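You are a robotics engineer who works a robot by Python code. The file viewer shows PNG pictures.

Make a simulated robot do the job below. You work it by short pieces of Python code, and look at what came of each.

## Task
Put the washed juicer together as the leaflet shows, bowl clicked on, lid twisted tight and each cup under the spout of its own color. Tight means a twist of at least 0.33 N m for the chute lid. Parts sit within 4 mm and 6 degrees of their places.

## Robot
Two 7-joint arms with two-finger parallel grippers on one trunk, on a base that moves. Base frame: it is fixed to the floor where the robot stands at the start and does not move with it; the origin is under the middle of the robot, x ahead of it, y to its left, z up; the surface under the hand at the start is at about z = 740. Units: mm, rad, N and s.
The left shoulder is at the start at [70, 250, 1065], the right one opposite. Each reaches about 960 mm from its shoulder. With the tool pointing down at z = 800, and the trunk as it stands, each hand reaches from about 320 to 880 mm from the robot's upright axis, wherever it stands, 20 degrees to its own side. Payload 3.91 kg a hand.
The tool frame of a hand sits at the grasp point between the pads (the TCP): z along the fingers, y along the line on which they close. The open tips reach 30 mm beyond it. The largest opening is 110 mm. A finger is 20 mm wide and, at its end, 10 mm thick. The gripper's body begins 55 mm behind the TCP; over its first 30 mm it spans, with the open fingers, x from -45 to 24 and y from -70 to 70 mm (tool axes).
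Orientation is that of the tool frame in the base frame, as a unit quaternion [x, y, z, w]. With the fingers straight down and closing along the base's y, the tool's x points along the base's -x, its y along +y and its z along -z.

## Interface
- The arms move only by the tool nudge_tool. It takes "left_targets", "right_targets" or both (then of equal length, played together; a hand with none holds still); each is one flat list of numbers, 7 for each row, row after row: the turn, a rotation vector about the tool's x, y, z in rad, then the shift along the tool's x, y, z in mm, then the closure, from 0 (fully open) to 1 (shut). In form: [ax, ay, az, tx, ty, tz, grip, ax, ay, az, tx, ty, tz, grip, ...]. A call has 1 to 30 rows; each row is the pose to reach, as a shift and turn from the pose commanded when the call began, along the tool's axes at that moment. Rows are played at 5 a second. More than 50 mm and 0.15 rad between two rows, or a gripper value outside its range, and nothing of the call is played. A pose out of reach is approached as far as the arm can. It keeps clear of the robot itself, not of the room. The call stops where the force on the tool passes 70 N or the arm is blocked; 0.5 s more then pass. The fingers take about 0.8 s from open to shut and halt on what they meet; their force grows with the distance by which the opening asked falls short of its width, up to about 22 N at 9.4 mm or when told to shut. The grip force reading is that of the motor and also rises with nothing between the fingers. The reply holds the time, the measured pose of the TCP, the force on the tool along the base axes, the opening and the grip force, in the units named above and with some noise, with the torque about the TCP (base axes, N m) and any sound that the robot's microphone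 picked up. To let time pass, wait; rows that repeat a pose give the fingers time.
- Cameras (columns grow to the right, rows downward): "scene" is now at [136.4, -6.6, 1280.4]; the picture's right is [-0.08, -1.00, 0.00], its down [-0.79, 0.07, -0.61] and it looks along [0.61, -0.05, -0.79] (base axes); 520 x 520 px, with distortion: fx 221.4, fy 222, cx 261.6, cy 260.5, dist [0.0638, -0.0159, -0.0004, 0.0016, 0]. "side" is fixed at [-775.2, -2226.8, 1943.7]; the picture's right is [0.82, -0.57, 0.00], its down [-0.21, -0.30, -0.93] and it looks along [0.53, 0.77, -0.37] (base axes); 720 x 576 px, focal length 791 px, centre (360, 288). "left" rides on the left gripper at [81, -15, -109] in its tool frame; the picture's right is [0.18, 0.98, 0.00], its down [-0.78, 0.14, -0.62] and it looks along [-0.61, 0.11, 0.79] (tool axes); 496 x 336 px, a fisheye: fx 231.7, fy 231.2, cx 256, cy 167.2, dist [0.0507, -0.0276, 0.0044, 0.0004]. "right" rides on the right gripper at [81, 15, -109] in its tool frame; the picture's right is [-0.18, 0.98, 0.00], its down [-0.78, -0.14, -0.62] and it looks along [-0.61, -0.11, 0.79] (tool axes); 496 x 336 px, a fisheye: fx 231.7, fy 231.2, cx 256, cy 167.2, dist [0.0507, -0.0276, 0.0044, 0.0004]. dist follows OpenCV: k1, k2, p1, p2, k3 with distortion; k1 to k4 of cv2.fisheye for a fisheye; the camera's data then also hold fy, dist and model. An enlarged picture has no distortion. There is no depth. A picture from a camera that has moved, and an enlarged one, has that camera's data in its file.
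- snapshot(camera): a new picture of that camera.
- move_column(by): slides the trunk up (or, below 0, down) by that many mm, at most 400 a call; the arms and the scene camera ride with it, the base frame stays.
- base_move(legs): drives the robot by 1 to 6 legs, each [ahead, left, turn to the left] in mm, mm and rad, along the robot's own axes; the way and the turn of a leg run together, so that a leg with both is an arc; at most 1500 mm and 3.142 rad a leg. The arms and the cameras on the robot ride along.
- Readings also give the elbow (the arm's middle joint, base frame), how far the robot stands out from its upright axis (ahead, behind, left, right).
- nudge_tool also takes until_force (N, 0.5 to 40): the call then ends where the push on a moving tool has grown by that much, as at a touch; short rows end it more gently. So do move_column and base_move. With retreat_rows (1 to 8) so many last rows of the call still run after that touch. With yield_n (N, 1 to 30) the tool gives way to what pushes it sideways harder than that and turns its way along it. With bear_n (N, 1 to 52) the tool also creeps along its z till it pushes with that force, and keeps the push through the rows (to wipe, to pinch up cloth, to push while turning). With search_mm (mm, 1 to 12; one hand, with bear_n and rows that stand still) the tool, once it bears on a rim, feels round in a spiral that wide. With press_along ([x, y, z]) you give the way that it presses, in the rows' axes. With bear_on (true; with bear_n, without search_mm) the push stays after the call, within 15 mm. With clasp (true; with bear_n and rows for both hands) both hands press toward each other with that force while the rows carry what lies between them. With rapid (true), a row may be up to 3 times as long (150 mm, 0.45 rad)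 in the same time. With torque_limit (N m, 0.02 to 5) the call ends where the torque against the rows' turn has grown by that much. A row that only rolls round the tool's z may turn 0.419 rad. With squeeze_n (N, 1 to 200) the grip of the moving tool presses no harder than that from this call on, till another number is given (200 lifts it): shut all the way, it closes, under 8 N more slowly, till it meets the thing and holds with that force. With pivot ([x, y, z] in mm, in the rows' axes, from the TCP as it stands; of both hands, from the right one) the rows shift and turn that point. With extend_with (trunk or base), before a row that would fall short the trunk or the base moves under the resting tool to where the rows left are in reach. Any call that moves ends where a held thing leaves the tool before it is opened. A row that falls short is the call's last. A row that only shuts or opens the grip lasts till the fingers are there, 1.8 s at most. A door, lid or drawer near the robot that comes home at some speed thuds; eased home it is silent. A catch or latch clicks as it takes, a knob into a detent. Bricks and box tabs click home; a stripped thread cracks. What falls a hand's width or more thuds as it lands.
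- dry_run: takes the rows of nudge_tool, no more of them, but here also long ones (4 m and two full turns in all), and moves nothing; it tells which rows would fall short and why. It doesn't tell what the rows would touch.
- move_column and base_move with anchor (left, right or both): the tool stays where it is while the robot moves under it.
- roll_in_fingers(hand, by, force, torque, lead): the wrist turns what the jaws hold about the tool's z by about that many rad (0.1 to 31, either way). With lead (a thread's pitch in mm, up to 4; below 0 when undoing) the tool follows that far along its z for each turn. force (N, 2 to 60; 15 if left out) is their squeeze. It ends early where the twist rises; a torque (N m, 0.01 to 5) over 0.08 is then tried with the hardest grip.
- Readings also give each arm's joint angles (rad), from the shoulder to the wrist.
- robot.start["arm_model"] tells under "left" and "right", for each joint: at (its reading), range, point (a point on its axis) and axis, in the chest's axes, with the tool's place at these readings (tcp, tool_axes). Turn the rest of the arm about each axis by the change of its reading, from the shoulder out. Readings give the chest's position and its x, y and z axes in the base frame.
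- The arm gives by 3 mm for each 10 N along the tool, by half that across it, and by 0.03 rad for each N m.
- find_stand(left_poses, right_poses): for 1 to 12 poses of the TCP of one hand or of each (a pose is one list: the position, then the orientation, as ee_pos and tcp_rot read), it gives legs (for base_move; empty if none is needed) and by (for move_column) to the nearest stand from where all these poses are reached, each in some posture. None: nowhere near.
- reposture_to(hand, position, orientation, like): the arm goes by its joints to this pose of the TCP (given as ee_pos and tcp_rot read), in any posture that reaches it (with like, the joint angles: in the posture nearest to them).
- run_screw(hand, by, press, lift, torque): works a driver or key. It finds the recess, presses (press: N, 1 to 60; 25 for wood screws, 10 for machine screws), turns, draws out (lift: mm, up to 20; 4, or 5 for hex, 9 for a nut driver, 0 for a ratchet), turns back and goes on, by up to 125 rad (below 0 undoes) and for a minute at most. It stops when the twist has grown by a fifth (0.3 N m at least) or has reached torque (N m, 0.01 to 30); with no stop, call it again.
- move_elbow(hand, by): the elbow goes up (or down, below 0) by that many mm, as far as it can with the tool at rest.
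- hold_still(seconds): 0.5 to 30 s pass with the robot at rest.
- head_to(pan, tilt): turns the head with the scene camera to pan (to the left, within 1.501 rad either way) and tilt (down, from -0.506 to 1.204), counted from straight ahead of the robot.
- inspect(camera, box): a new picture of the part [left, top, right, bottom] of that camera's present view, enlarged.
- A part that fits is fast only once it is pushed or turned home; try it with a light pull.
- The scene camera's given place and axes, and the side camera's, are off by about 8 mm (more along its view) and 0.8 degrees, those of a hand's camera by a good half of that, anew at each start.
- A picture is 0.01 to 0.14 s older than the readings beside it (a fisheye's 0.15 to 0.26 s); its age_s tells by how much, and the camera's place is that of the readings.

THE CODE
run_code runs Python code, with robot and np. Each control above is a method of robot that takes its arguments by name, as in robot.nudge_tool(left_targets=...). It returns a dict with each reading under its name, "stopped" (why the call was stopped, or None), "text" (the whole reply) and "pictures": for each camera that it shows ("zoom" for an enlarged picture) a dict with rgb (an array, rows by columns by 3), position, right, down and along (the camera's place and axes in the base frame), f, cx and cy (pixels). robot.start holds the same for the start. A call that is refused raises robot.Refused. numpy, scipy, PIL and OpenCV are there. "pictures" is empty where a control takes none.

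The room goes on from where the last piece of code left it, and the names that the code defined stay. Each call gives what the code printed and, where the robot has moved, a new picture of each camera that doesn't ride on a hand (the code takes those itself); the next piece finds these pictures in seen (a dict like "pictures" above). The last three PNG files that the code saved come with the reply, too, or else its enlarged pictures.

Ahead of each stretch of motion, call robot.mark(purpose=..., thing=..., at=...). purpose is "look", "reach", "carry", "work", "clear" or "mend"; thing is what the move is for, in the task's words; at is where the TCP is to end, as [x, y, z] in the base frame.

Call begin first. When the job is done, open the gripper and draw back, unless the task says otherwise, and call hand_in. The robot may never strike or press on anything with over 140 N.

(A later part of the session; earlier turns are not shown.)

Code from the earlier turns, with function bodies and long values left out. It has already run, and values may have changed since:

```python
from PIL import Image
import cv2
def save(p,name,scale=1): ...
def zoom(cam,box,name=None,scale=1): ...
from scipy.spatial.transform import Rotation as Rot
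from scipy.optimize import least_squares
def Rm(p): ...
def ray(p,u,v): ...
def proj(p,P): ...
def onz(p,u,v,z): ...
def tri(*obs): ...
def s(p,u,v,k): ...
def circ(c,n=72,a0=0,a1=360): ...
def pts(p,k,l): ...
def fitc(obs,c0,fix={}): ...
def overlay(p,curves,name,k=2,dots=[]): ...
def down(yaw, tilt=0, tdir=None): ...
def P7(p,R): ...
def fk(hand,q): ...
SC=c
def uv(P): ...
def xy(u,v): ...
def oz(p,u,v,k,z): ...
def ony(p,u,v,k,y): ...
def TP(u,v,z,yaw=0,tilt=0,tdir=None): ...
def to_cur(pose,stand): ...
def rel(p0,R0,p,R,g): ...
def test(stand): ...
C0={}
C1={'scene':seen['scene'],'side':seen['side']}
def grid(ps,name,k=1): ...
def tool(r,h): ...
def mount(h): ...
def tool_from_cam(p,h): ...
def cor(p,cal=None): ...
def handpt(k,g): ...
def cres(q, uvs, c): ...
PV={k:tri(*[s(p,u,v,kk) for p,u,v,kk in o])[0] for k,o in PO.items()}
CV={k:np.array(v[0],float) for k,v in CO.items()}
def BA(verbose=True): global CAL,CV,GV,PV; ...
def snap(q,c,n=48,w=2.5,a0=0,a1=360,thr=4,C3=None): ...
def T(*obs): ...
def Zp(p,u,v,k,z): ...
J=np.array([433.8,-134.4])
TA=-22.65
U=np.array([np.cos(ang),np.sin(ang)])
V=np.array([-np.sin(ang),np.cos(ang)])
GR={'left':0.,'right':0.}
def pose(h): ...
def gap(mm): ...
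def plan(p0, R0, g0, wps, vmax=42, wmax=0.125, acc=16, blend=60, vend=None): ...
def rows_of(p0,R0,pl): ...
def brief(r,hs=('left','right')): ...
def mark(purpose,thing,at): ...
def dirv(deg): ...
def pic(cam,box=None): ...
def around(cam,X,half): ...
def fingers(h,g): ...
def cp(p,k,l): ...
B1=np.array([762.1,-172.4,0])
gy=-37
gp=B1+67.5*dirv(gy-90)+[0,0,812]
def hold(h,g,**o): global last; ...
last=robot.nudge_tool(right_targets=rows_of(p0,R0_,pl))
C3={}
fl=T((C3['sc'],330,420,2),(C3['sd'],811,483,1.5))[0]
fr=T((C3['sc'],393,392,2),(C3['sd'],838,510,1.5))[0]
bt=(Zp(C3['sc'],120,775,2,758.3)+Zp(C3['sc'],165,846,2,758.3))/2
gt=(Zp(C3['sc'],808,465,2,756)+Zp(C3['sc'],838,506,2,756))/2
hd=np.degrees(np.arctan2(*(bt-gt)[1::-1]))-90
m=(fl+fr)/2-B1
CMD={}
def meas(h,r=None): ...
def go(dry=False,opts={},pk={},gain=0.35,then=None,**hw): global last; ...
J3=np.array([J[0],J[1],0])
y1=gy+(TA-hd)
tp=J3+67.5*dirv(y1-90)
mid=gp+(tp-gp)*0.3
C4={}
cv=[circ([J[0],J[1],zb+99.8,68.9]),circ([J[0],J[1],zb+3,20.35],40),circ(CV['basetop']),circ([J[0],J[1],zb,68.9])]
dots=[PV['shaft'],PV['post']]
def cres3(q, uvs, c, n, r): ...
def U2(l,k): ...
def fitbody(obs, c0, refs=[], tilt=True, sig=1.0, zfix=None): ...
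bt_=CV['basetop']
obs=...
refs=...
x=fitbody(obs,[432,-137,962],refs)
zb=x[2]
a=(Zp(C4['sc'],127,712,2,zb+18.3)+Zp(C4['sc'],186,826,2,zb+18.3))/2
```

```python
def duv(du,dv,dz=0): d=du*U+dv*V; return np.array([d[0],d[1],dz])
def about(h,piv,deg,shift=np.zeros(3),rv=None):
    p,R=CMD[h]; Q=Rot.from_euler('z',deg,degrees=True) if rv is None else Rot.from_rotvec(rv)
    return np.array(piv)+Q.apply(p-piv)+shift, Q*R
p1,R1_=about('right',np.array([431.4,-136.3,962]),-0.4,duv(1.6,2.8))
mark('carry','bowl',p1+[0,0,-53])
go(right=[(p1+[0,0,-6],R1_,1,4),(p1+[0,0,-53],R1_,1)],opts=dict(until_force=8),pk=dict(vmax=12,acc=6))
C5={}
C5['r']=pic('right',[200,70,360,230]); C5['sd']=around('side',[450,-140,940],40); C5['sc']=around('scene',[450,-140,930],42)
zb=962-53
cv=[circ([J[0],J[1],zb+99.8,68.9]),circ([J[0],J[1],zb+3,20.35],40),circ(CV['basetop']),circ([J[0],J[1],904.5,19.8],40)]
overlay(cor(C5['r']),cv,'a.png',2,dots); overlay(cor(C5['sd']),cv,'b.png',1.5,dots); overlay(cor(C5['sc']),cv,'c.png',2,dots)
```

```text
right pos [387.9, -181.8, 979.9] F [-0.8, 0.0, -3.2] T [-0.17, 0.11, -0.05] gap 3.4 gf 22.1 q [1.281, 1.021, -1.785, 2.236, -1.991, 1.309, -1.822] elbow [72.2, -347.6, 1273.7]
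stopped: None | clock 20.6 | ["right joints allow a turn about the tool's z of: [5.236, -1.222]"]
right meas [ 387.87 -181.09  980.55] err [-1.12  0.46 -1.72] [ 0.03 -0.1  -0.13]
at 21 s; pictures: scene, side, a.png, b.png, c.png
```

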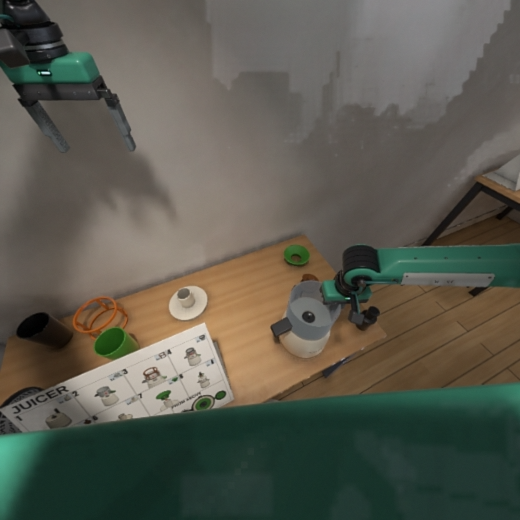

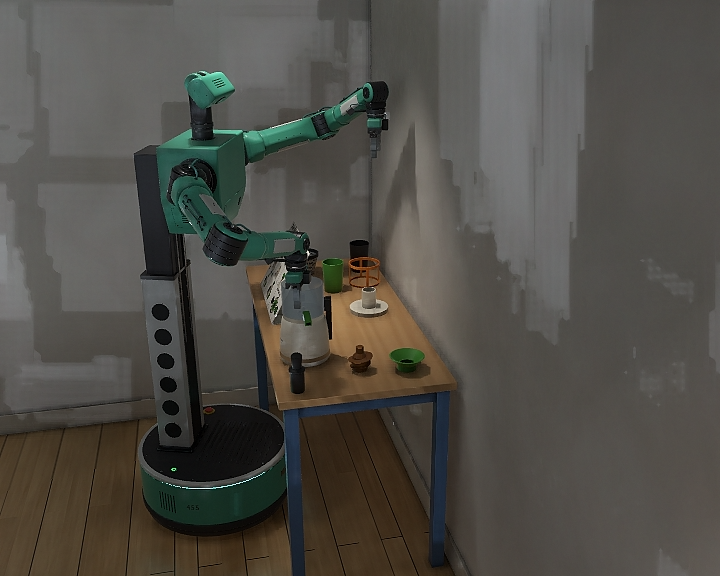

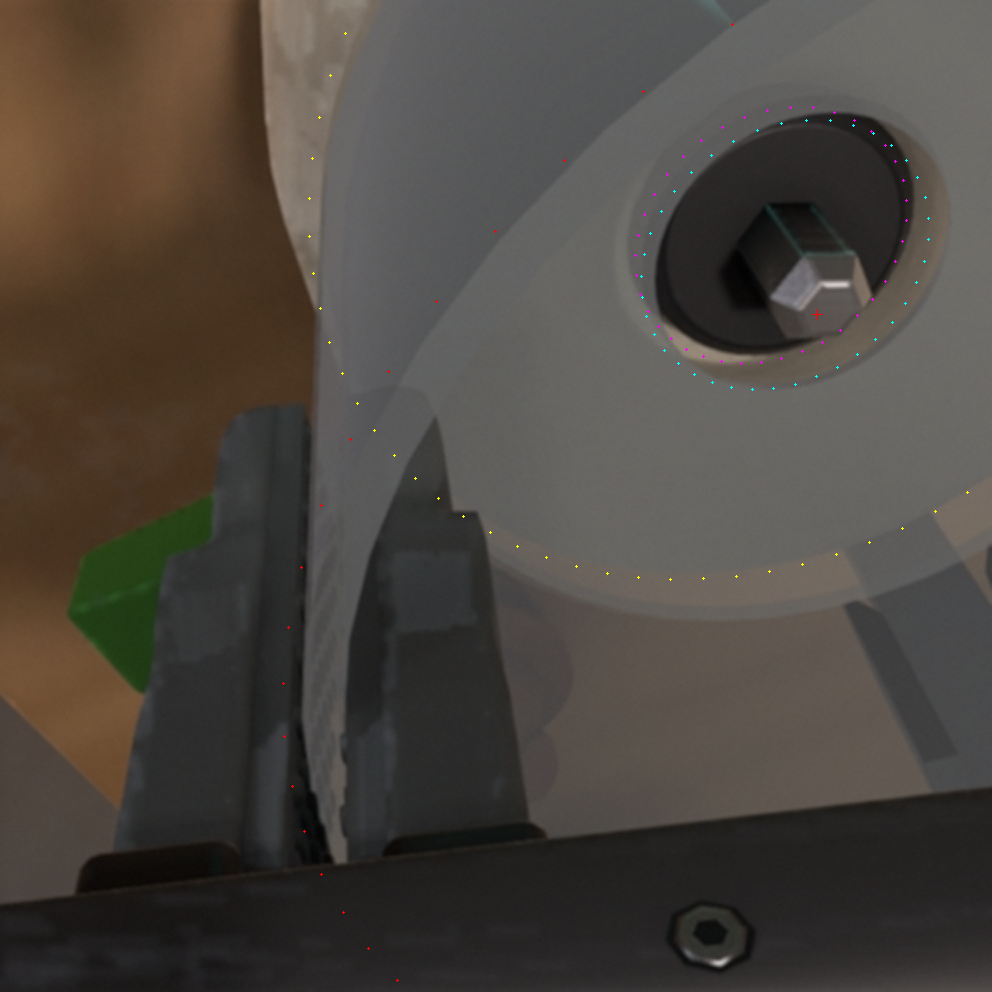

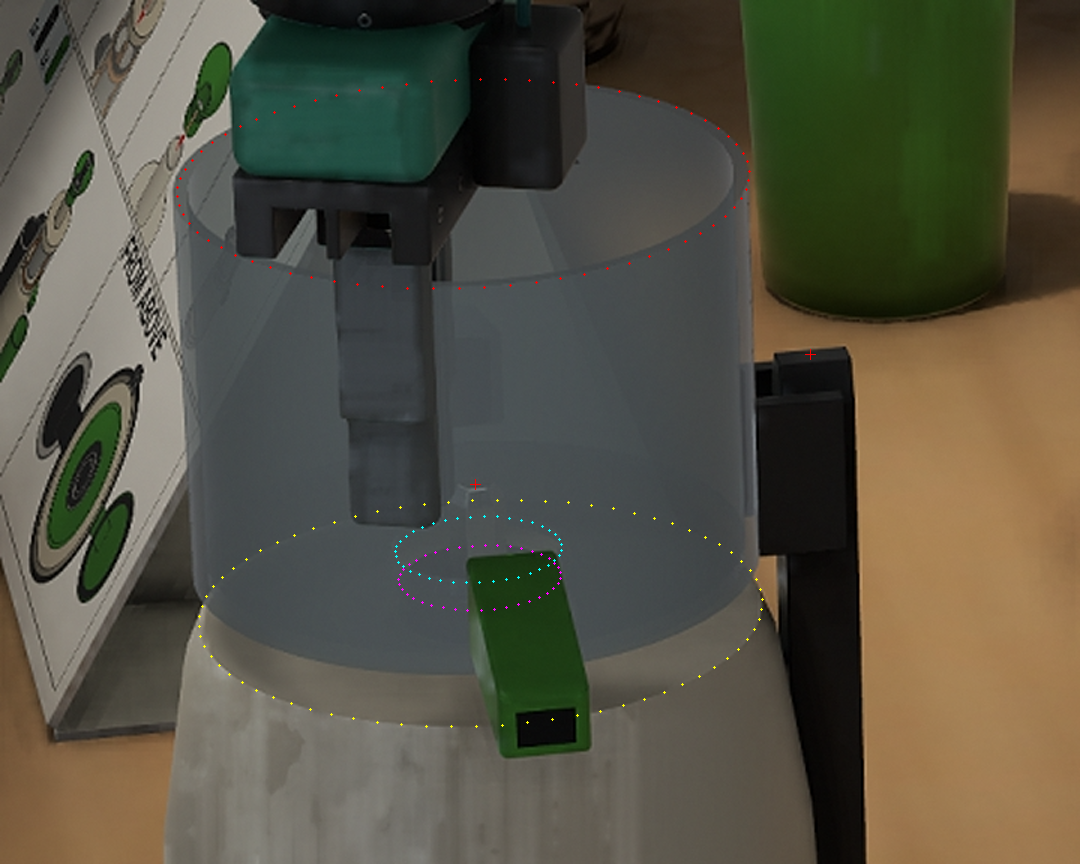

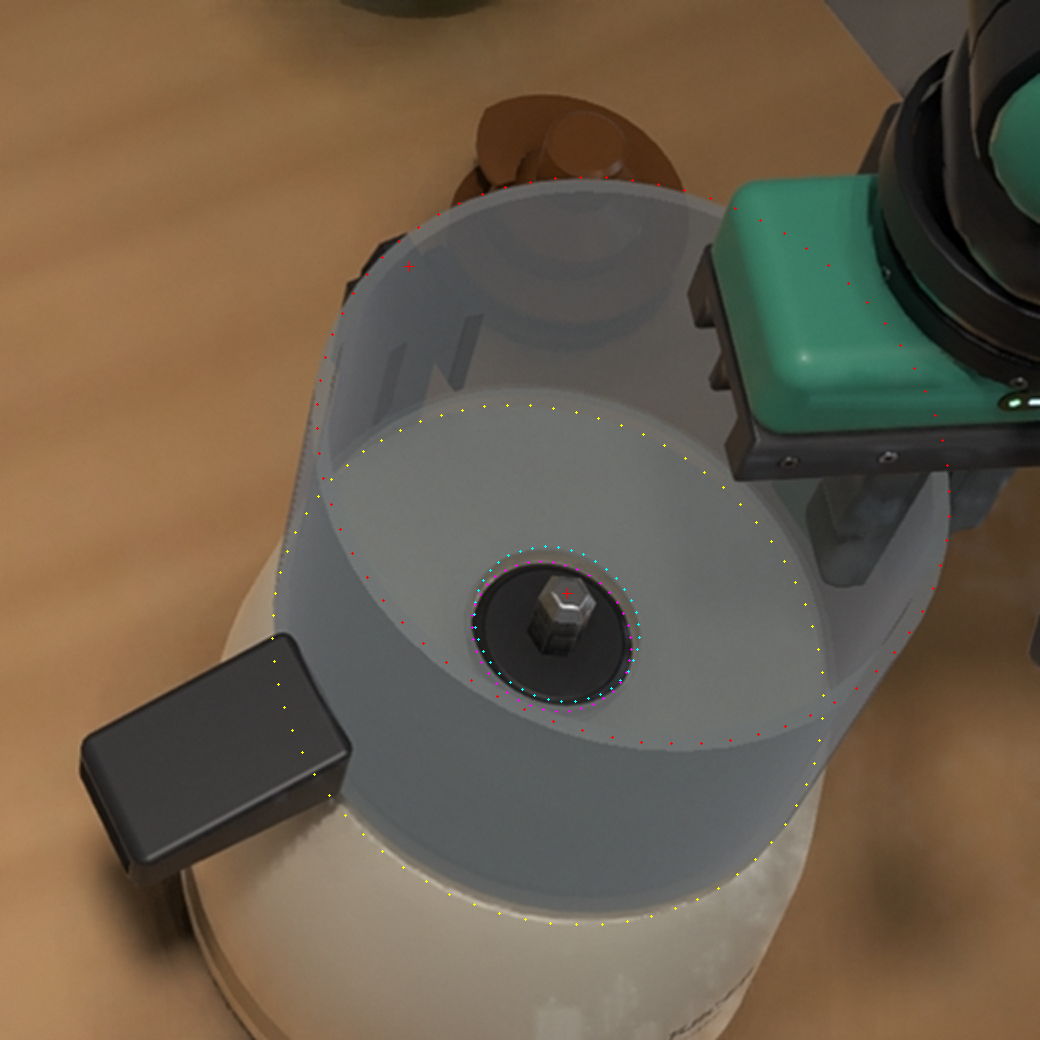

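```python
p,R=CMD['right']; tgt=p+duv(0.5,0,-19)
mark('work','bowl',p+duv(0.5,0,-14))
go(right=[(p+duv(0.5,0,-3),R,1,2),(tgt,R,1)],opts=dict(until_force=14),pk=dict(vmax=2.5,acc=3),gain=0)
print(last['text'])
```

```text
right pos [388.8, -181.6, 967.5] F [-1.1, -1.4, -1.6] T [-0.22, 0.15, 0.0] gap 3.4 gf 22.0 q [1.258, 1.012, -1.792, 2.213, -2.012, 1.293, -1.829] elbow [74.9, -347.9, 1267.0]
stopped: stopped in row 8 (right hand): the force on the tool changed by as much as was asked; the commanded pose now lies on the row's line, as far along as the tool got | clock 22.9 | ["right joints allow a turn about the tool's z of: [5.236, -1.222]", 'heard: snap', "stopped in row 8 (right hand): the force on the tool changed by as much as was asked; the commanded pose now lies on the row's line, as far along as the tool got"]
right meas [ 388.66 -182.3   967.45] err [-0.4  -0.71  4.79] [0.07 0.15 0.07]
clock: 22.9
left_ee_pos: [874.9, 66.0, 1371.8]
left_tcp_rot: [0.358, 0.934, 0.001, -0.001]
left_wrist_force: [0.1, 0.7, -0.4]
left_ft_torque: [0.02, -0.02, 0.01]
left_finger_gap: 110.1
left_finger_force: 0.1
left_joint angles: [1.745, 0.75, -1.239, 1.574, 1.712, -2.016, 0.878]
left_elbow: [866.1, 404.2, 1399.3]
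right_ee_pos: [388.8, -181.6, 967.5]
right_tcp_rot: [0.373, 0.928, 0.0, -0.001]
right_wrist_force: [-1.1, -1.4, -1.6]
right_ft_torque: [-0.22, 0.15, 0.0]
right_finger_gap: 3.4
right_finger_force: 22.0
right_joint angles: [1.258, 1.012, -1.792, 2.213, -2.012, 1.293, -1.829]
right_elbow: [74.9, -347.9, 1267.0]
right joints allow a turn about the tool's z of: [5.236, -1.222]
trunk travel left (down, up): [-778.0, 162.0]
robot x, y, heading: [249.3, 276.0, -0.734]
stands out: [660.0, 290.0, 591.0, 652.0]
chest position: [253.8, 269.6, 1342.4]
chest axes: [[0.7415, -0.6709, -0.0035], [0.6709, 0.7415, 0.0005], [0.0023, -0.0027, 1.0]]
head pan, tilt: [-0.086, 0.908]
heard: snap
stopped in row 8 (right hand): the force on the tool changed by as much as was asked; the commanded pose now lies on the row's line, as far along as the tool got
at 23 s; pictures: scene, side
```

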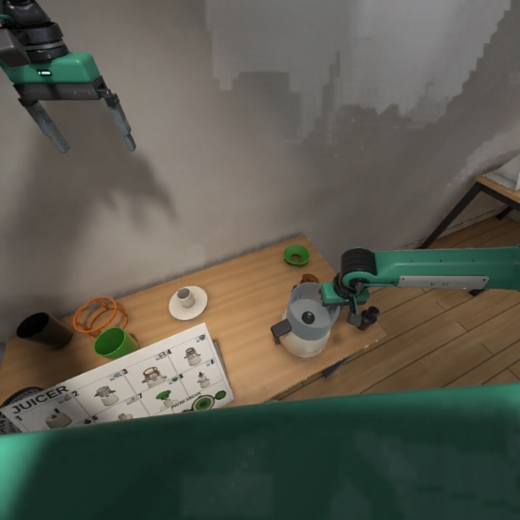

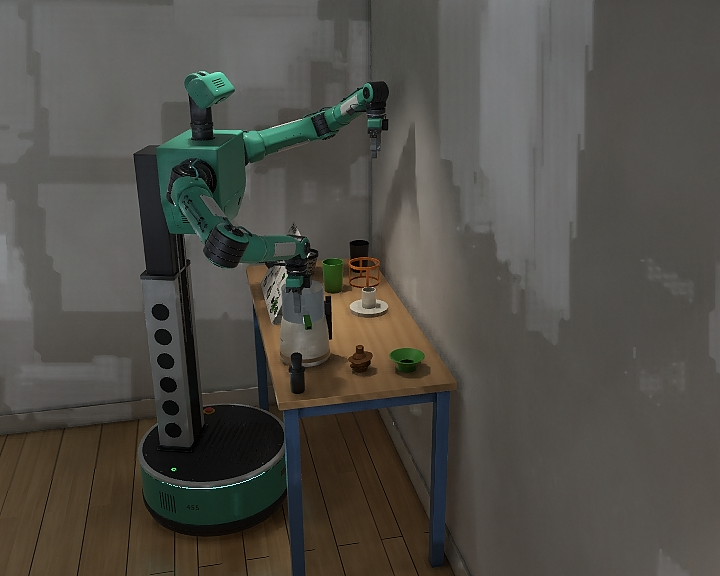

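```python
p,R=CMD['right']
mark('work','bowl',p+[0,0,2.5])
last=robot.nudge_tool(right_targets=[0,0,0,0,0,-1.2,1, 0,0,0,0,0,-2.5,1, 0,0,0,0,0,-2.5,1]); brief(last,['right'])
CMD['right']=(p+[0,0,2.5],R)
C6={}
C6['sd']=around('side',[450,-140,930],40); C6['sc']=around('scene',[450,-140,930],42)
zb=895.7
cv=[circ([J[0],J[1],zb+99.8,68.9]),circ([J[0],J[1],zb+3,20.35],40),circ(CV['basetop'])]
overlay(cor(C6['sd']),cv,'b.png',1.5,dots); overlay(cor(C6['sc']),cv,'c.png',2,dots)
```

```text
right pos [388.8, -181.6, 967.6] F [0.9, -2.1, -9.4] T [0.2, 0.51, -0.02] gap 3.4 gf 21.9 q [1.258, 1.012, -1.792, 2.217, -2.014, 1.293, -1.827] elbow [74.9, -347.9, 1267.0]
stopped: None | clock 23.5 | ["right joints allow a turn about the tool's z of: [5.236, -1.222]"]
at 24 s; pictures: scene, side, b.png, c.png
```

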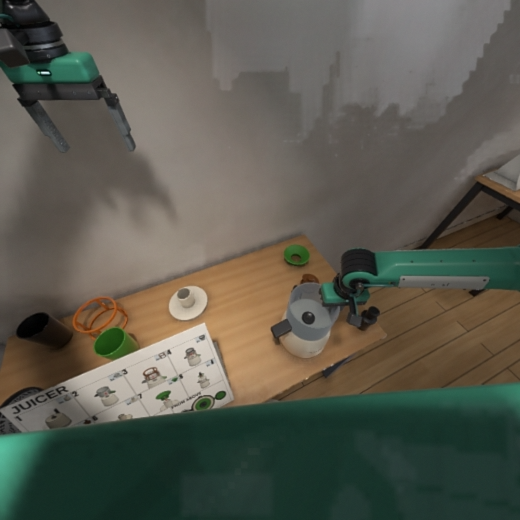

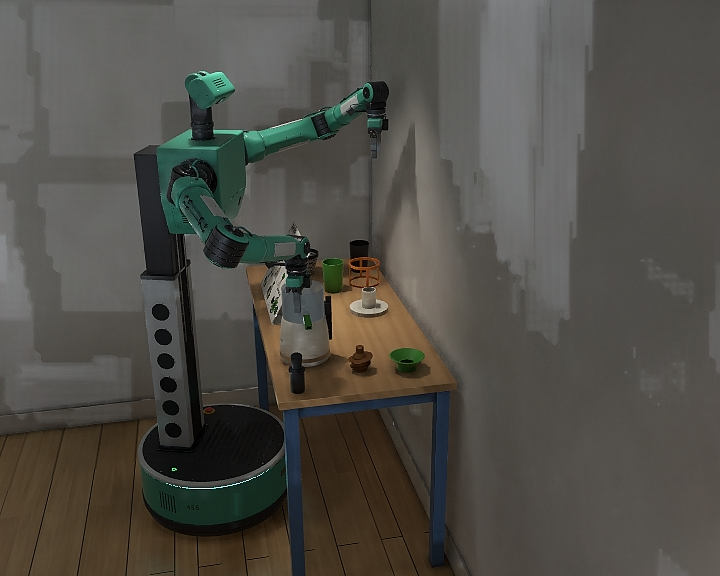

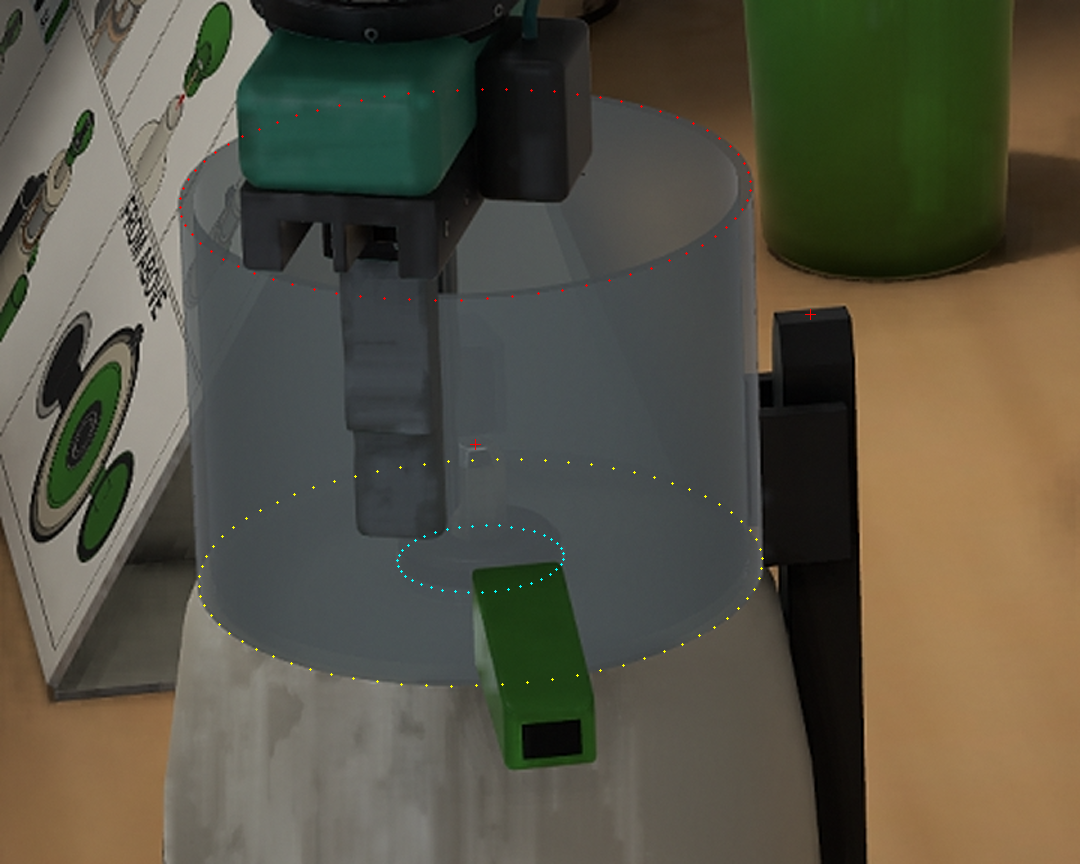

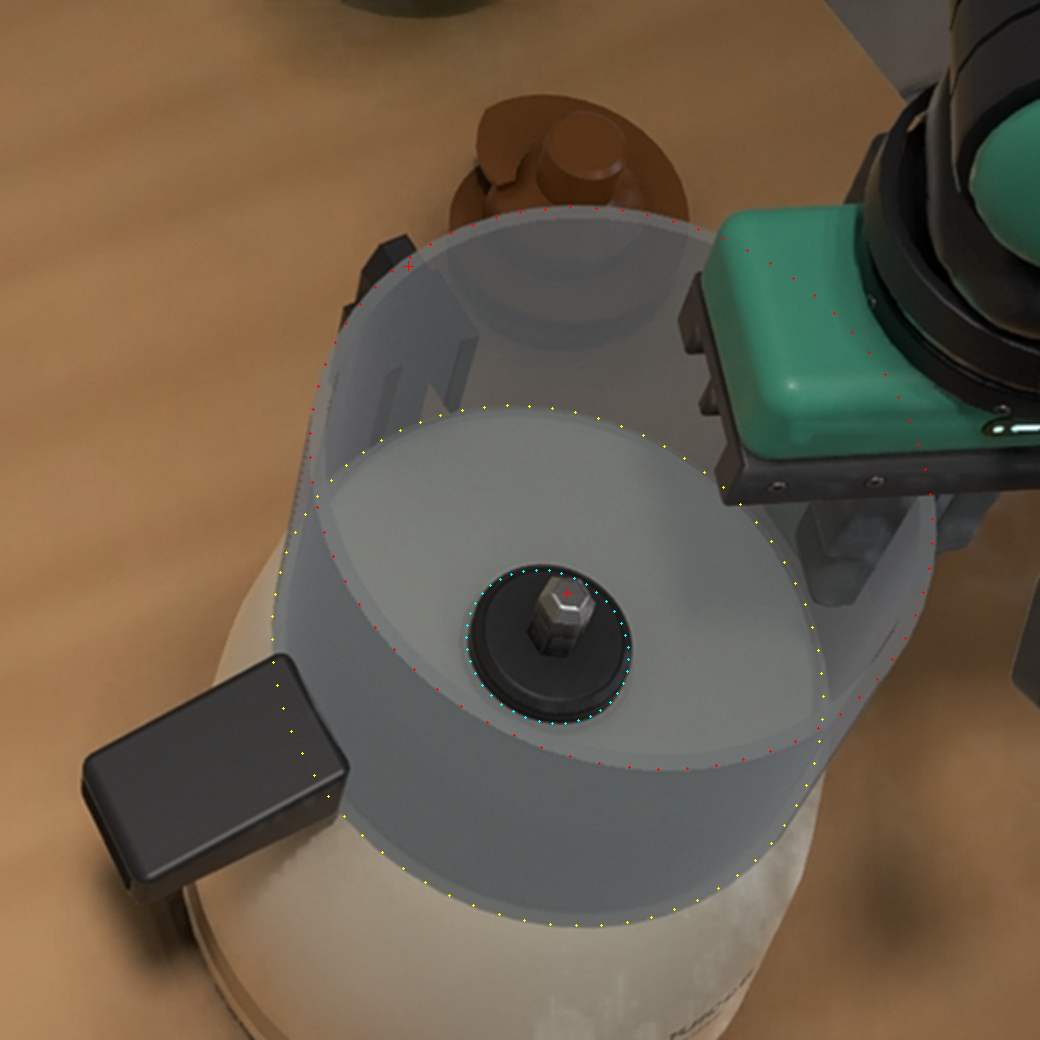

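```python
TRr,TLl=PV['leafTR'],PV['leafTL']
BR=Zp(SC,458,462,2,742); ex=(TRr-TLl); Wd=np.linalg.norm(ex); ex/=Wd; ey=BR-TRr; ey-=ex*(ex@ey); Hd=np.linalg.norm(ey); ey/=Hd
print(Wd,Hd,uv(TRr),uv(TLl),uv(BR))
def flat(p,x0,y0,x1,y1,k=8):
    xs,ys=np.meshgrid(np.arange(x0,x1,1/k),np.arange(y0,y1,1/k)); X=TLl+xs.reshape(-1,1)*ex+ys.reshape(-1,1)*ey
    q=proj(cor(p),X).astype(np.float32); return cv2.remap(np.asarray(p['rgb']).astype(np.uint8),q[:,0].reshape(xs.shape),q[:,1].reshape(xs.shape),cv2.INTER_CUBIC)
def panel(cam,x0,y0,x1,y1,k=8):
    p=pic(cam); c=proj(cor(p),[TLl+x*ex+y*ey for x in(x0,x1) for y in(y0,y1)])
    z=pic(cam,[int(max(0,c[:,0].min())),int(max(0,c[:,1].min())),int(c[:,0].max()+1),int(c[:,1].max()+1)]); return flat(z,x0,y0,x1,y1,k)
def bright(im): return np.clip((im/255.)**0.7*300,0,255).astype(np.uint8)
Image.fromarray(bright(flat(C0['leaf'],0,0,Wd,Hd,2.5))).save('a.png')
Image.fromarray(bright(np.hstack([panel('scene',215,30,305,120,7),panel('scene',315,30,405,120,7)]))).save('b.png')
Image.fromarray(bright(np.hstack([panel('scene',15,115,105,205,7),panel('scene',115,115,205,205,7)]))).save('c.png')
```

```text
421.5722935436603 300.4029003071475 [ 68.12 291.04] [ 65.95 712.6 ] [-77.29 293.27]
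at 24 s; pictures: a.png, b.png, c.png
```

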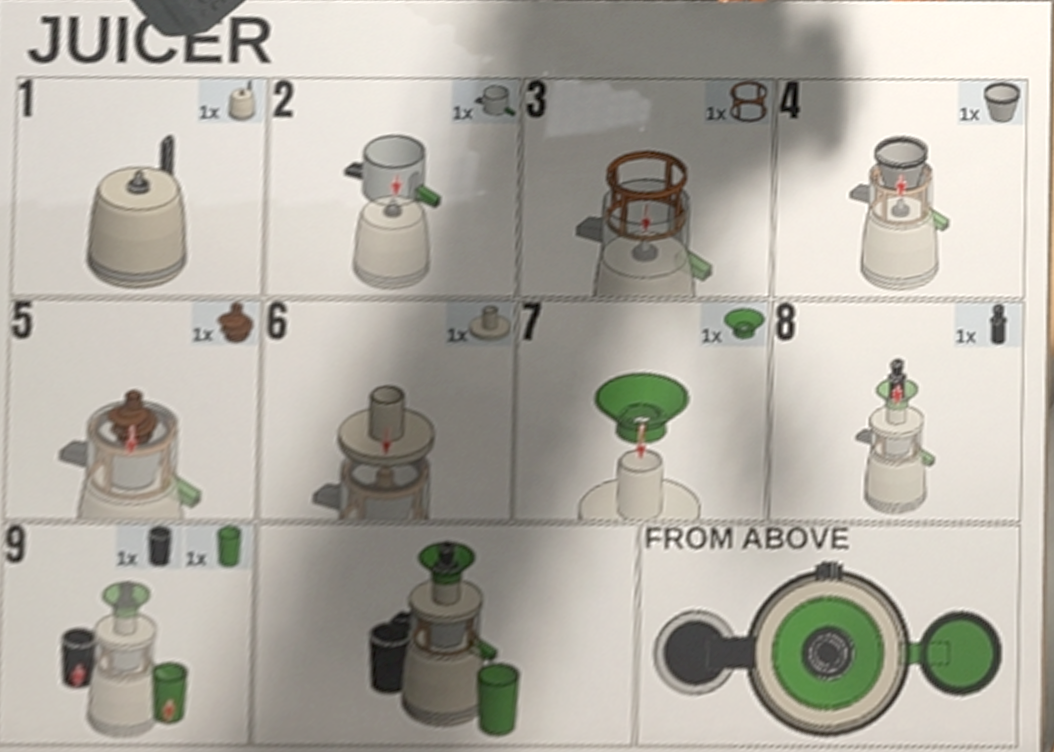

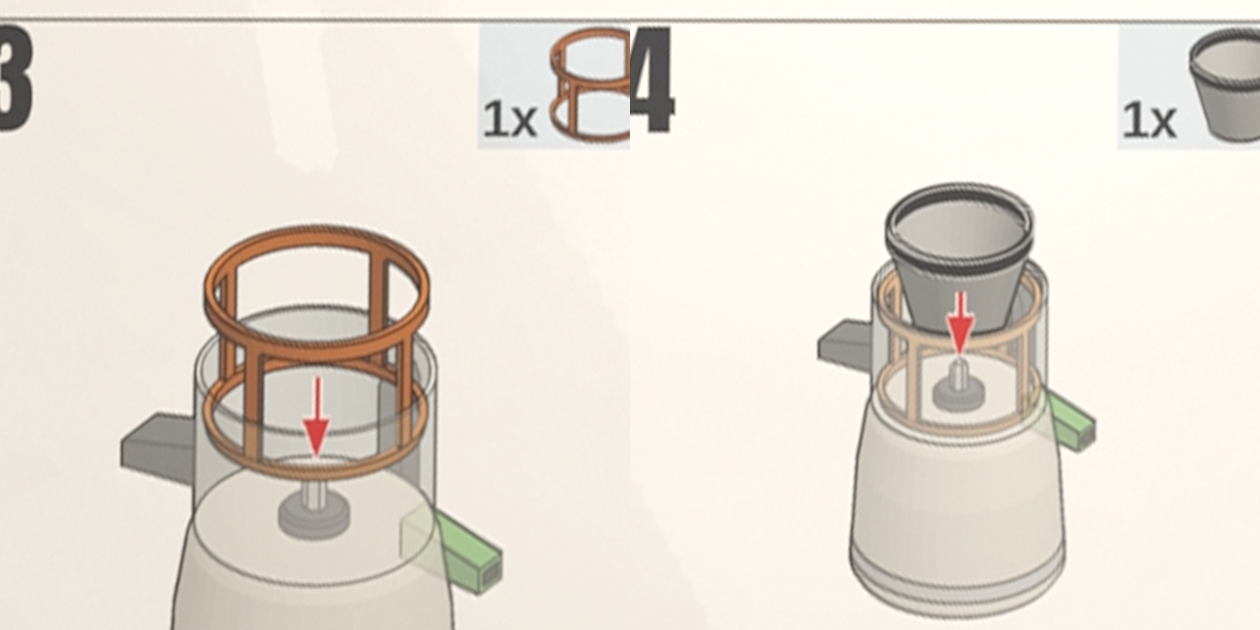

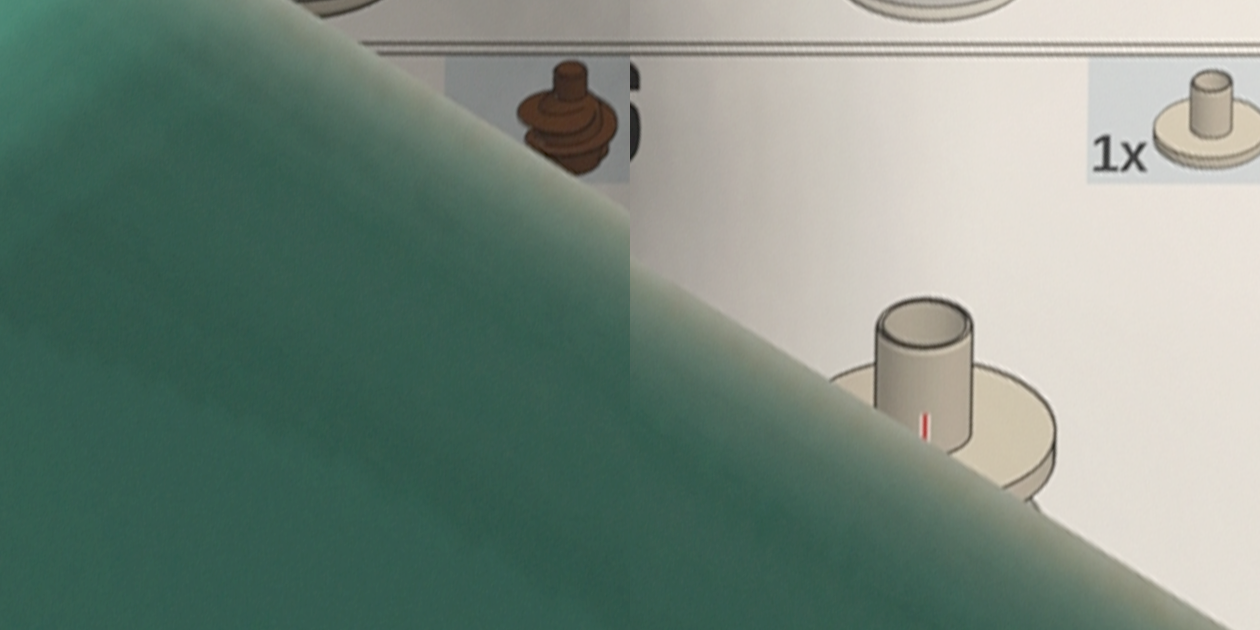

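```python
def go(dry=False,opts={},pk={},gain=0.35,then=None,first=None,**hw):
    global last
    PL={h:plan(*CMD[h],(first or {}).get(h,GR[h]),hw[h],**pk) for h in hw}
    N=max(len(v) for v in PL.values())
    for h in PL: PL[h]+= [PL[h][-1]]*(N-len(PL[h]))
    if first:
        for h in PL: PL[h].insert(0,(CMD[h][0],CMD[h][1],first.get(h,GR[h])))
        N+=1
    if then:
        for h in PL: PL[h].append((PL[h][-1][0],PL[h][-1][1],then.get(h,PL[h][-1][2])))
        N+=1
    assert N<=30,('rows',N)
    a={h+'_targets':rows_of(*CMD[h],PL[h]) for h in hw}
    t=robot.dry_run(**a)['text']
    if dry or 'every row is in reach' not in t:
        print('DRY',N,'rows:',t); return None
    last=robot.nudge_tool(**a,**opts); brief(last,list(hw))
    for h in hw:
        GR[h]=PL[h][-1][2]; t,R=meas(h); e=t-PL[h][-1][0]; w=(R*PL[h][-1][1].inv()).as_rotvec(); print(h,'meas',t,'err',e,np.degrees(w))
        CMD[h]=(t,R) if last['stopped'] or np.linalg.norm(e)>8 else (PL[h][-1][0]+gain*e,Rot.from_rotvec(gain*w)*PL[h][-1][1])
    return last
def W(u,v,z): p=xy(u,v); return np.array([p[0],p[1],z])
cg=CV['cagetop']
for p,l in((C1['l_cage'],[(122,643),(376,603),(235,752)]),(C1['sc_cage'],[(422,178),(200,428),(430,530)])):
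    print([round(float(np.degrees(np.arctan2(*(Zp(p,u,v,2,818)[:2]-cg[:2])[::-1]))),1) for u,v in l])
print(np.degrees(np.arctan2(*(Zp(C1['sd_back'],743,450,1.5,818)[:2]-cg[:2])[::-1])))
print('cage inner',fitc(cp(C1['sc_cage'],2,[(176,415),(615,245),(310,523),(470,150)])+cp(C1['l_cage'],2,[(135,665),(382,570),(300,476),(220,757)])+cp(C1['sd_back'],1.5,[(583,383),(843,383),(712,426)]),cg))
p,R=CMD['right']; park=W(150,-230,1100)
mark('clear','bowl',park)
go(right=[(p+[0,0,120],R,gap(30),45),(park,down(-35),gap(45))],first={'right':gap(30)})
```

```text
[-114.6, 67.2, -21.5]
[-23.5, 69.9, 159.0]
-112.18763037531195
cage inner (array([993.8 , 318.57, 828.78,  59.83]), 0.42)
right pos [484.0, -402.6, 1102.0] F [0.3, 0.1, -0.2] T [-0.01, 0.03, 0.0] gap 45.2 gf 0.1 q [1.492, 0.935, -1.593, 1.614, -1.625, 1.478, -2.59] elbow [113.4, -356.6, 1327.3]
stopped: None | clock 27.6 | ["right joints allow a turn about the tool's z of: [5.585, -0.349]"]
right meas [ 484.68 -402.53 1101.58] err [1.02 1.9  1.58] [-0.06 -0.22  0.22]
at 28 s; pictures: scene, side
```

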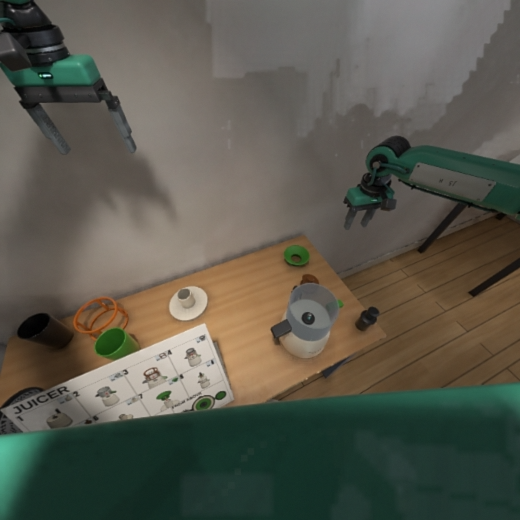

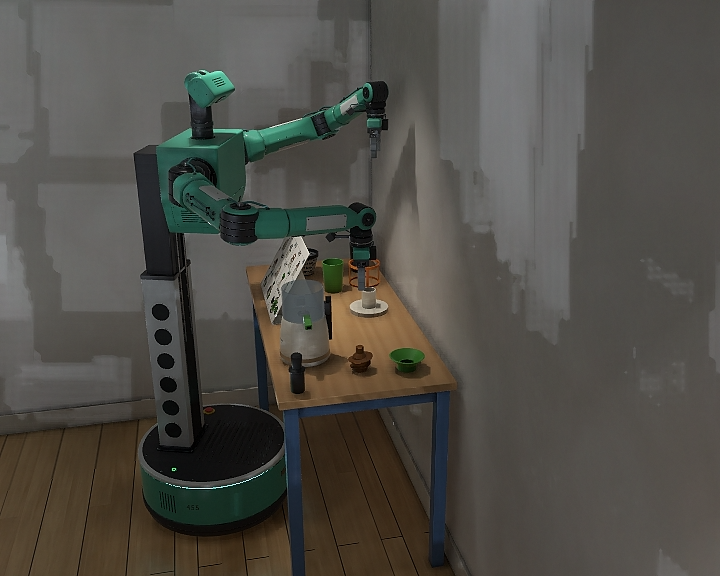

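```python
cc=np.array([993.9,318.8,0]); ly=-45
mark('reach','wiper cage',cc+[0,0,885])
go(left=[(cc+[0,0,1020],down(ly),gap(84),100),(cc+[0,0,885],down(ly),gap(84))],pk=dict(vend=10))
D1={}
D1['l']=pic('left',[110,10,400,230]); D1['sd']=around('side',cc+[0,0,830],36); D1['sc']=around('scene',cc+[0,0,830],45)
cv=[circ(cg),circ([cg[0],cg[1],828.5,59.8]),fingers('left',84)]
overlay(cor(D1['l']),cv,'a.png'); overlay(cor(D1['sd']),cv,'b.png',1.5); overlay(cor(D1['sc']),cv,'c.png')
```

```text
left pos [994.8, 318.0, 887.6] F [0.3, -0.4, 0.1] T [-0.01, -0.02, 0.01] gap 84.0 gf 0.1 q [1.18, 1.208, -1.756, 1.499, 1.454, -1.014, 0.288] elbow [825.2, 584.5, 1276.2]
stopped: None | clock 32.2 | ["left joints allow a turn about the tool's z of: [3.316, -2.618]"]
left meas [994.72 317.55 886.88] err [ 0.82 -1.25  1.88] [ 0.07  0.1  -0.05]
at 32 s; pictures: scene, side, a.png, b.png, c.png
```

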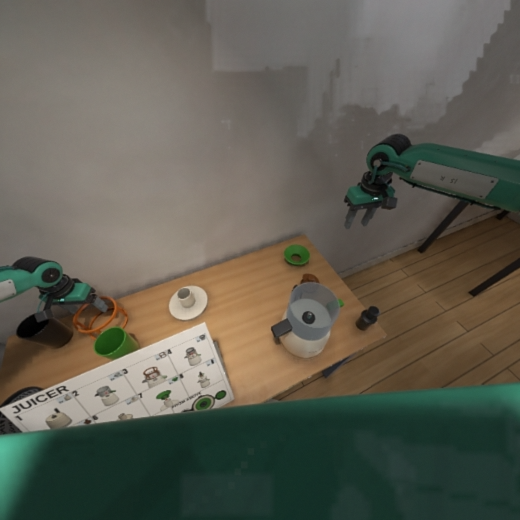

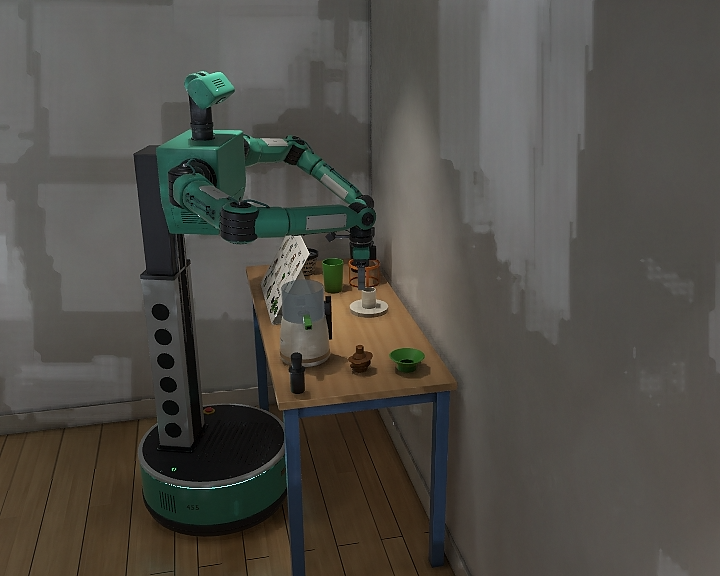

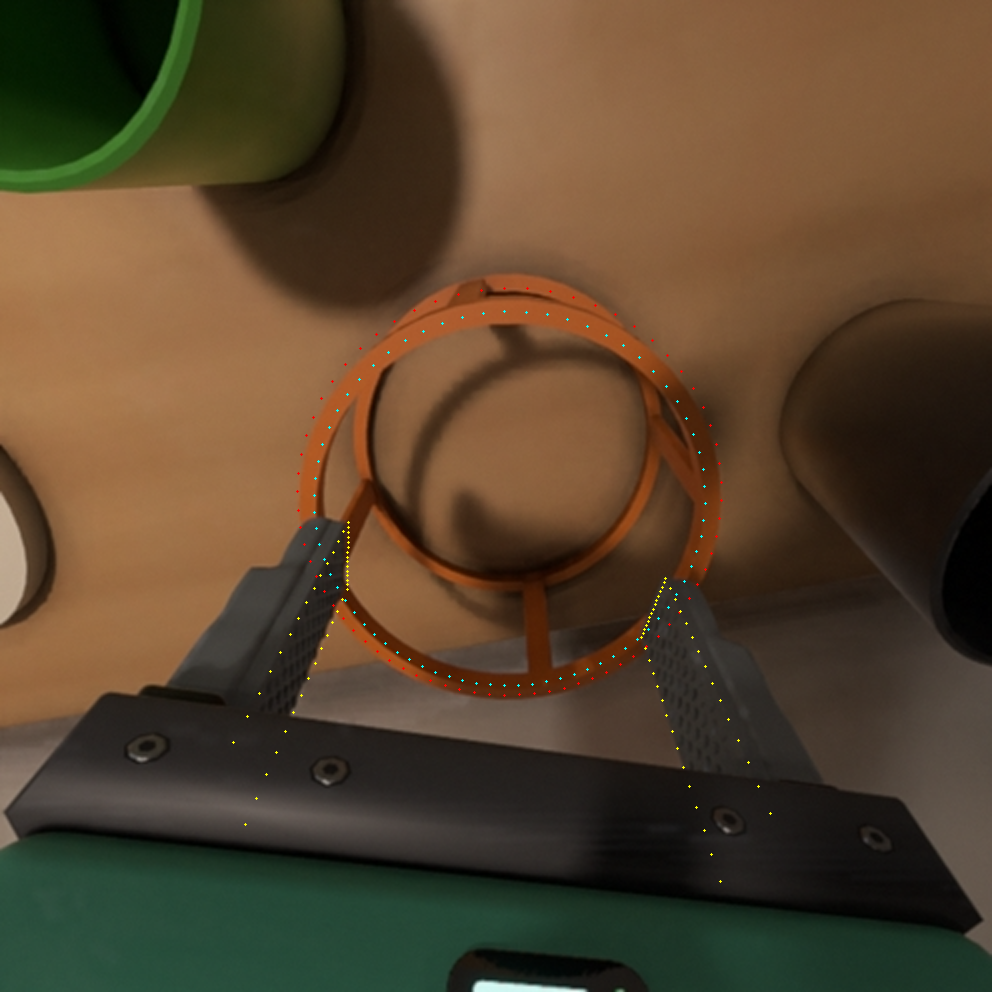

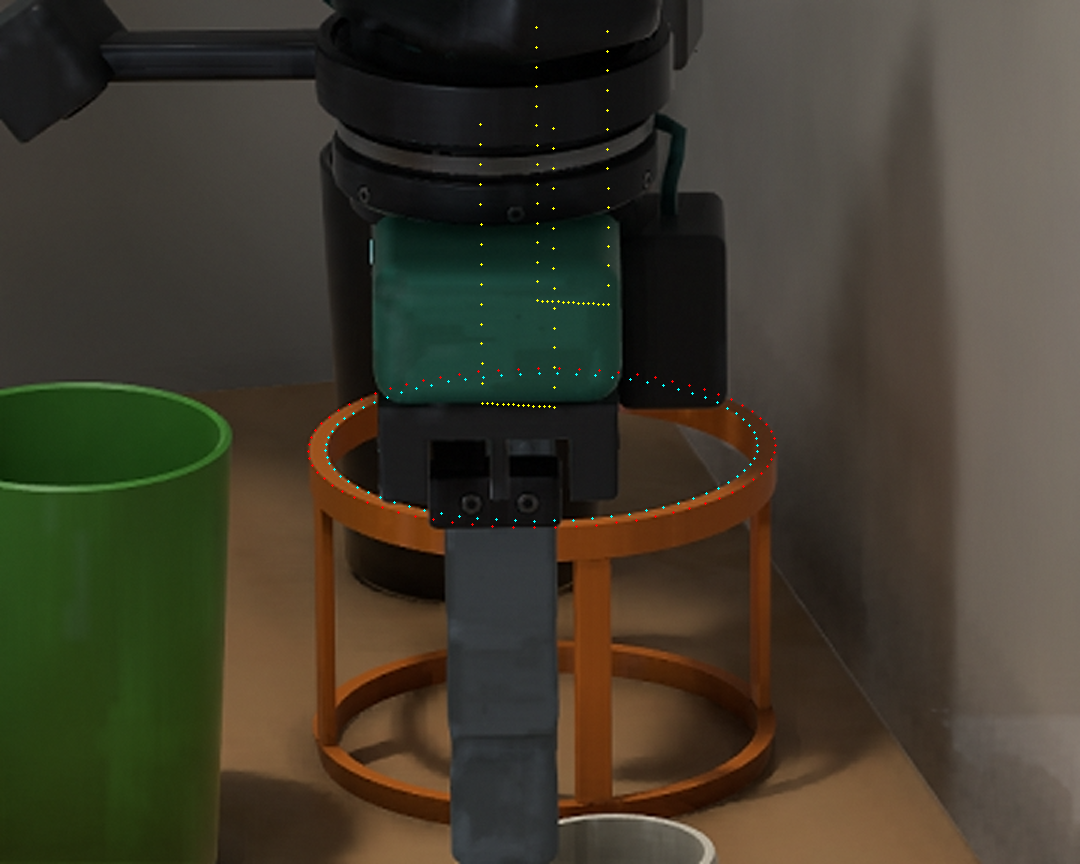

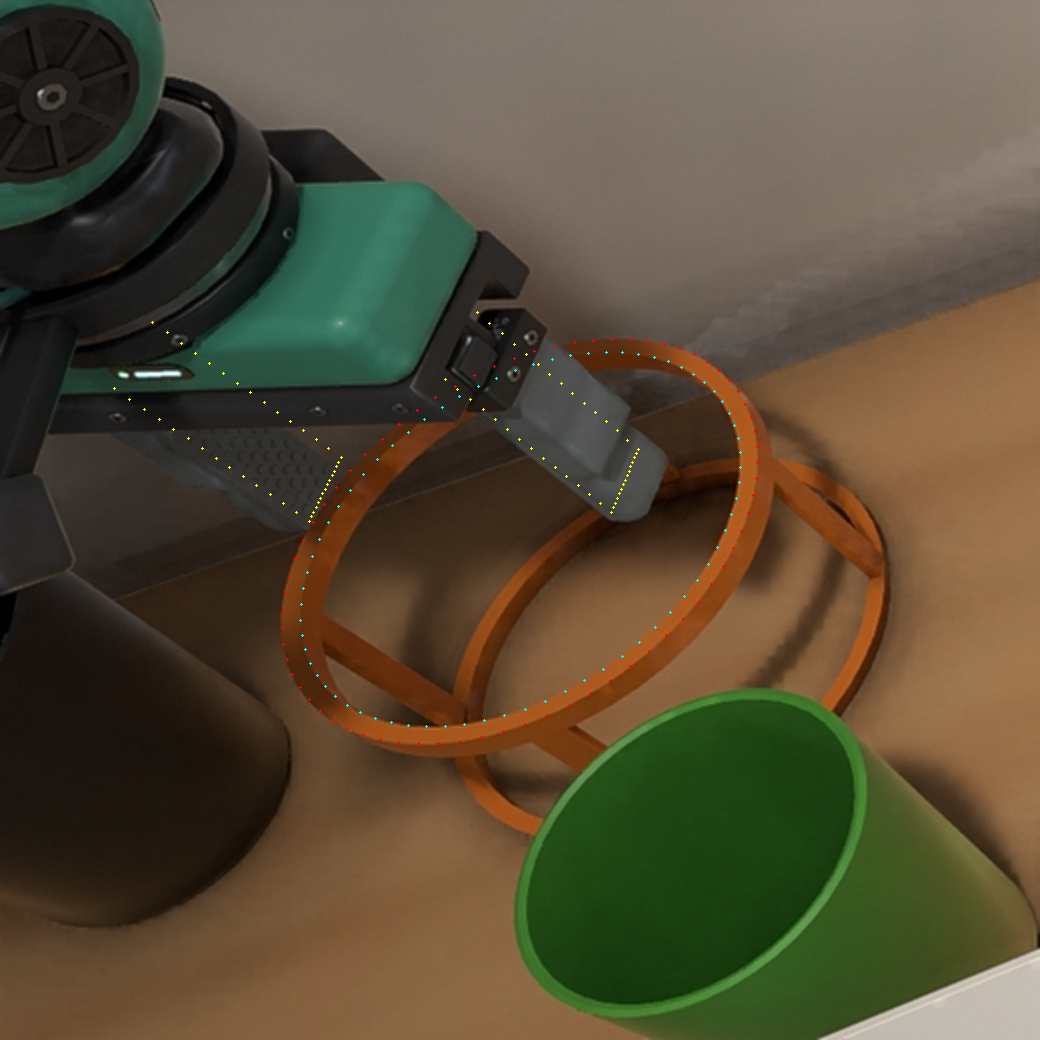

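```python
def intool(p,X):
    t,R=tool_from_cam(p,p['cam']); return R.T@(np.array(X[:3])-t)
c,e=fitc(cp(D1['l'],2,[(510,300),(301,495),(719,500),(370,354),(655,361)]),cg,{3:64.6}); print(c,e,intool(D1['l'],c))
c2,e=fitc(cp(D1['l'],2,[(510,323),(390,364),(640,372)]),cg,{3:59.8,2:c[2]}); print(c2,e,intool(D1['l'],c2))
q=cor(D1['l']); e_=snap(q,c,n=60,w=2,thr=5); c3,e=fitc([(q,u,v) for u,v in e_ if v<265],c,{3:64.6}); print(c3,e,intool(D1['l'],c3))
cb,e=fitc(cp(D1['l'],2,[(510,274),(430,300),(590,297)]),[994,319,746,64.6],{3:64.6,2:746}); print(cb,intool(D1['l'],cb))
print(pose('left')[0],CMD['left'][0])
```

```text
[996.57 317.3  827.47  64.6 ] 0.34 [-1.46  1.54 58.68]
[996.4  317.4  827.47  59.8 ] 0.12 [-1.27  1.48 58.68]
[996.08 317.69 828.83  64.6 ] 0.09 [-0.83  1.46 57.32]
[996.45 318.86 746.    64.6 ] [ -0.6    2.6  140.16]
[994.65 317.11 886.16] [994.19 318.36 885.66]
at 32 s; pictures: none, as the robot has not moved
```

```python
p,R=CMD['left']; t=p+R.apply([-0.9,1.2,45])
mark('reach','wiper cage',t)
go(left=[(t,R,gap(84))],then={'left':0.0},pk=dict(acc=10))
D2={}
D2['l']=pic('left',[110,10,400,230]); D2['sc']=around('scene',cc+[0,0,830],45)
cv=[circ(cg),circ([cg[0],cg[1],828.5,59.8]),fingers('left',last['left_finger_gap'])]
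overlay(cor(D2['l']),cv,'a.png'); overlay(cor(D2['sc']),cv,'c.png')
```

```text
left pos [994.6, 316.2, 841.9] F [1.3, 0.6, 0.4] T [0.0, 0.08, -0.02] gap 99.9 gf 0.0 q [1.129, 1.145, -1.796, 1.41, 1.47, -0.918, 0.269] elbow [829.4, 564.8, 1256.1]
stopped: None | clock 38.1 | ["left joints allow a turn about the tool's z of: [3.142, -2.618]"]
left meas [995.36 316.79 841.02] err [-0.28 -1.8   0.36] [-0.15  0.02 -0.14]
at 39 s; pictures: scene, side, a.png, c.png
```

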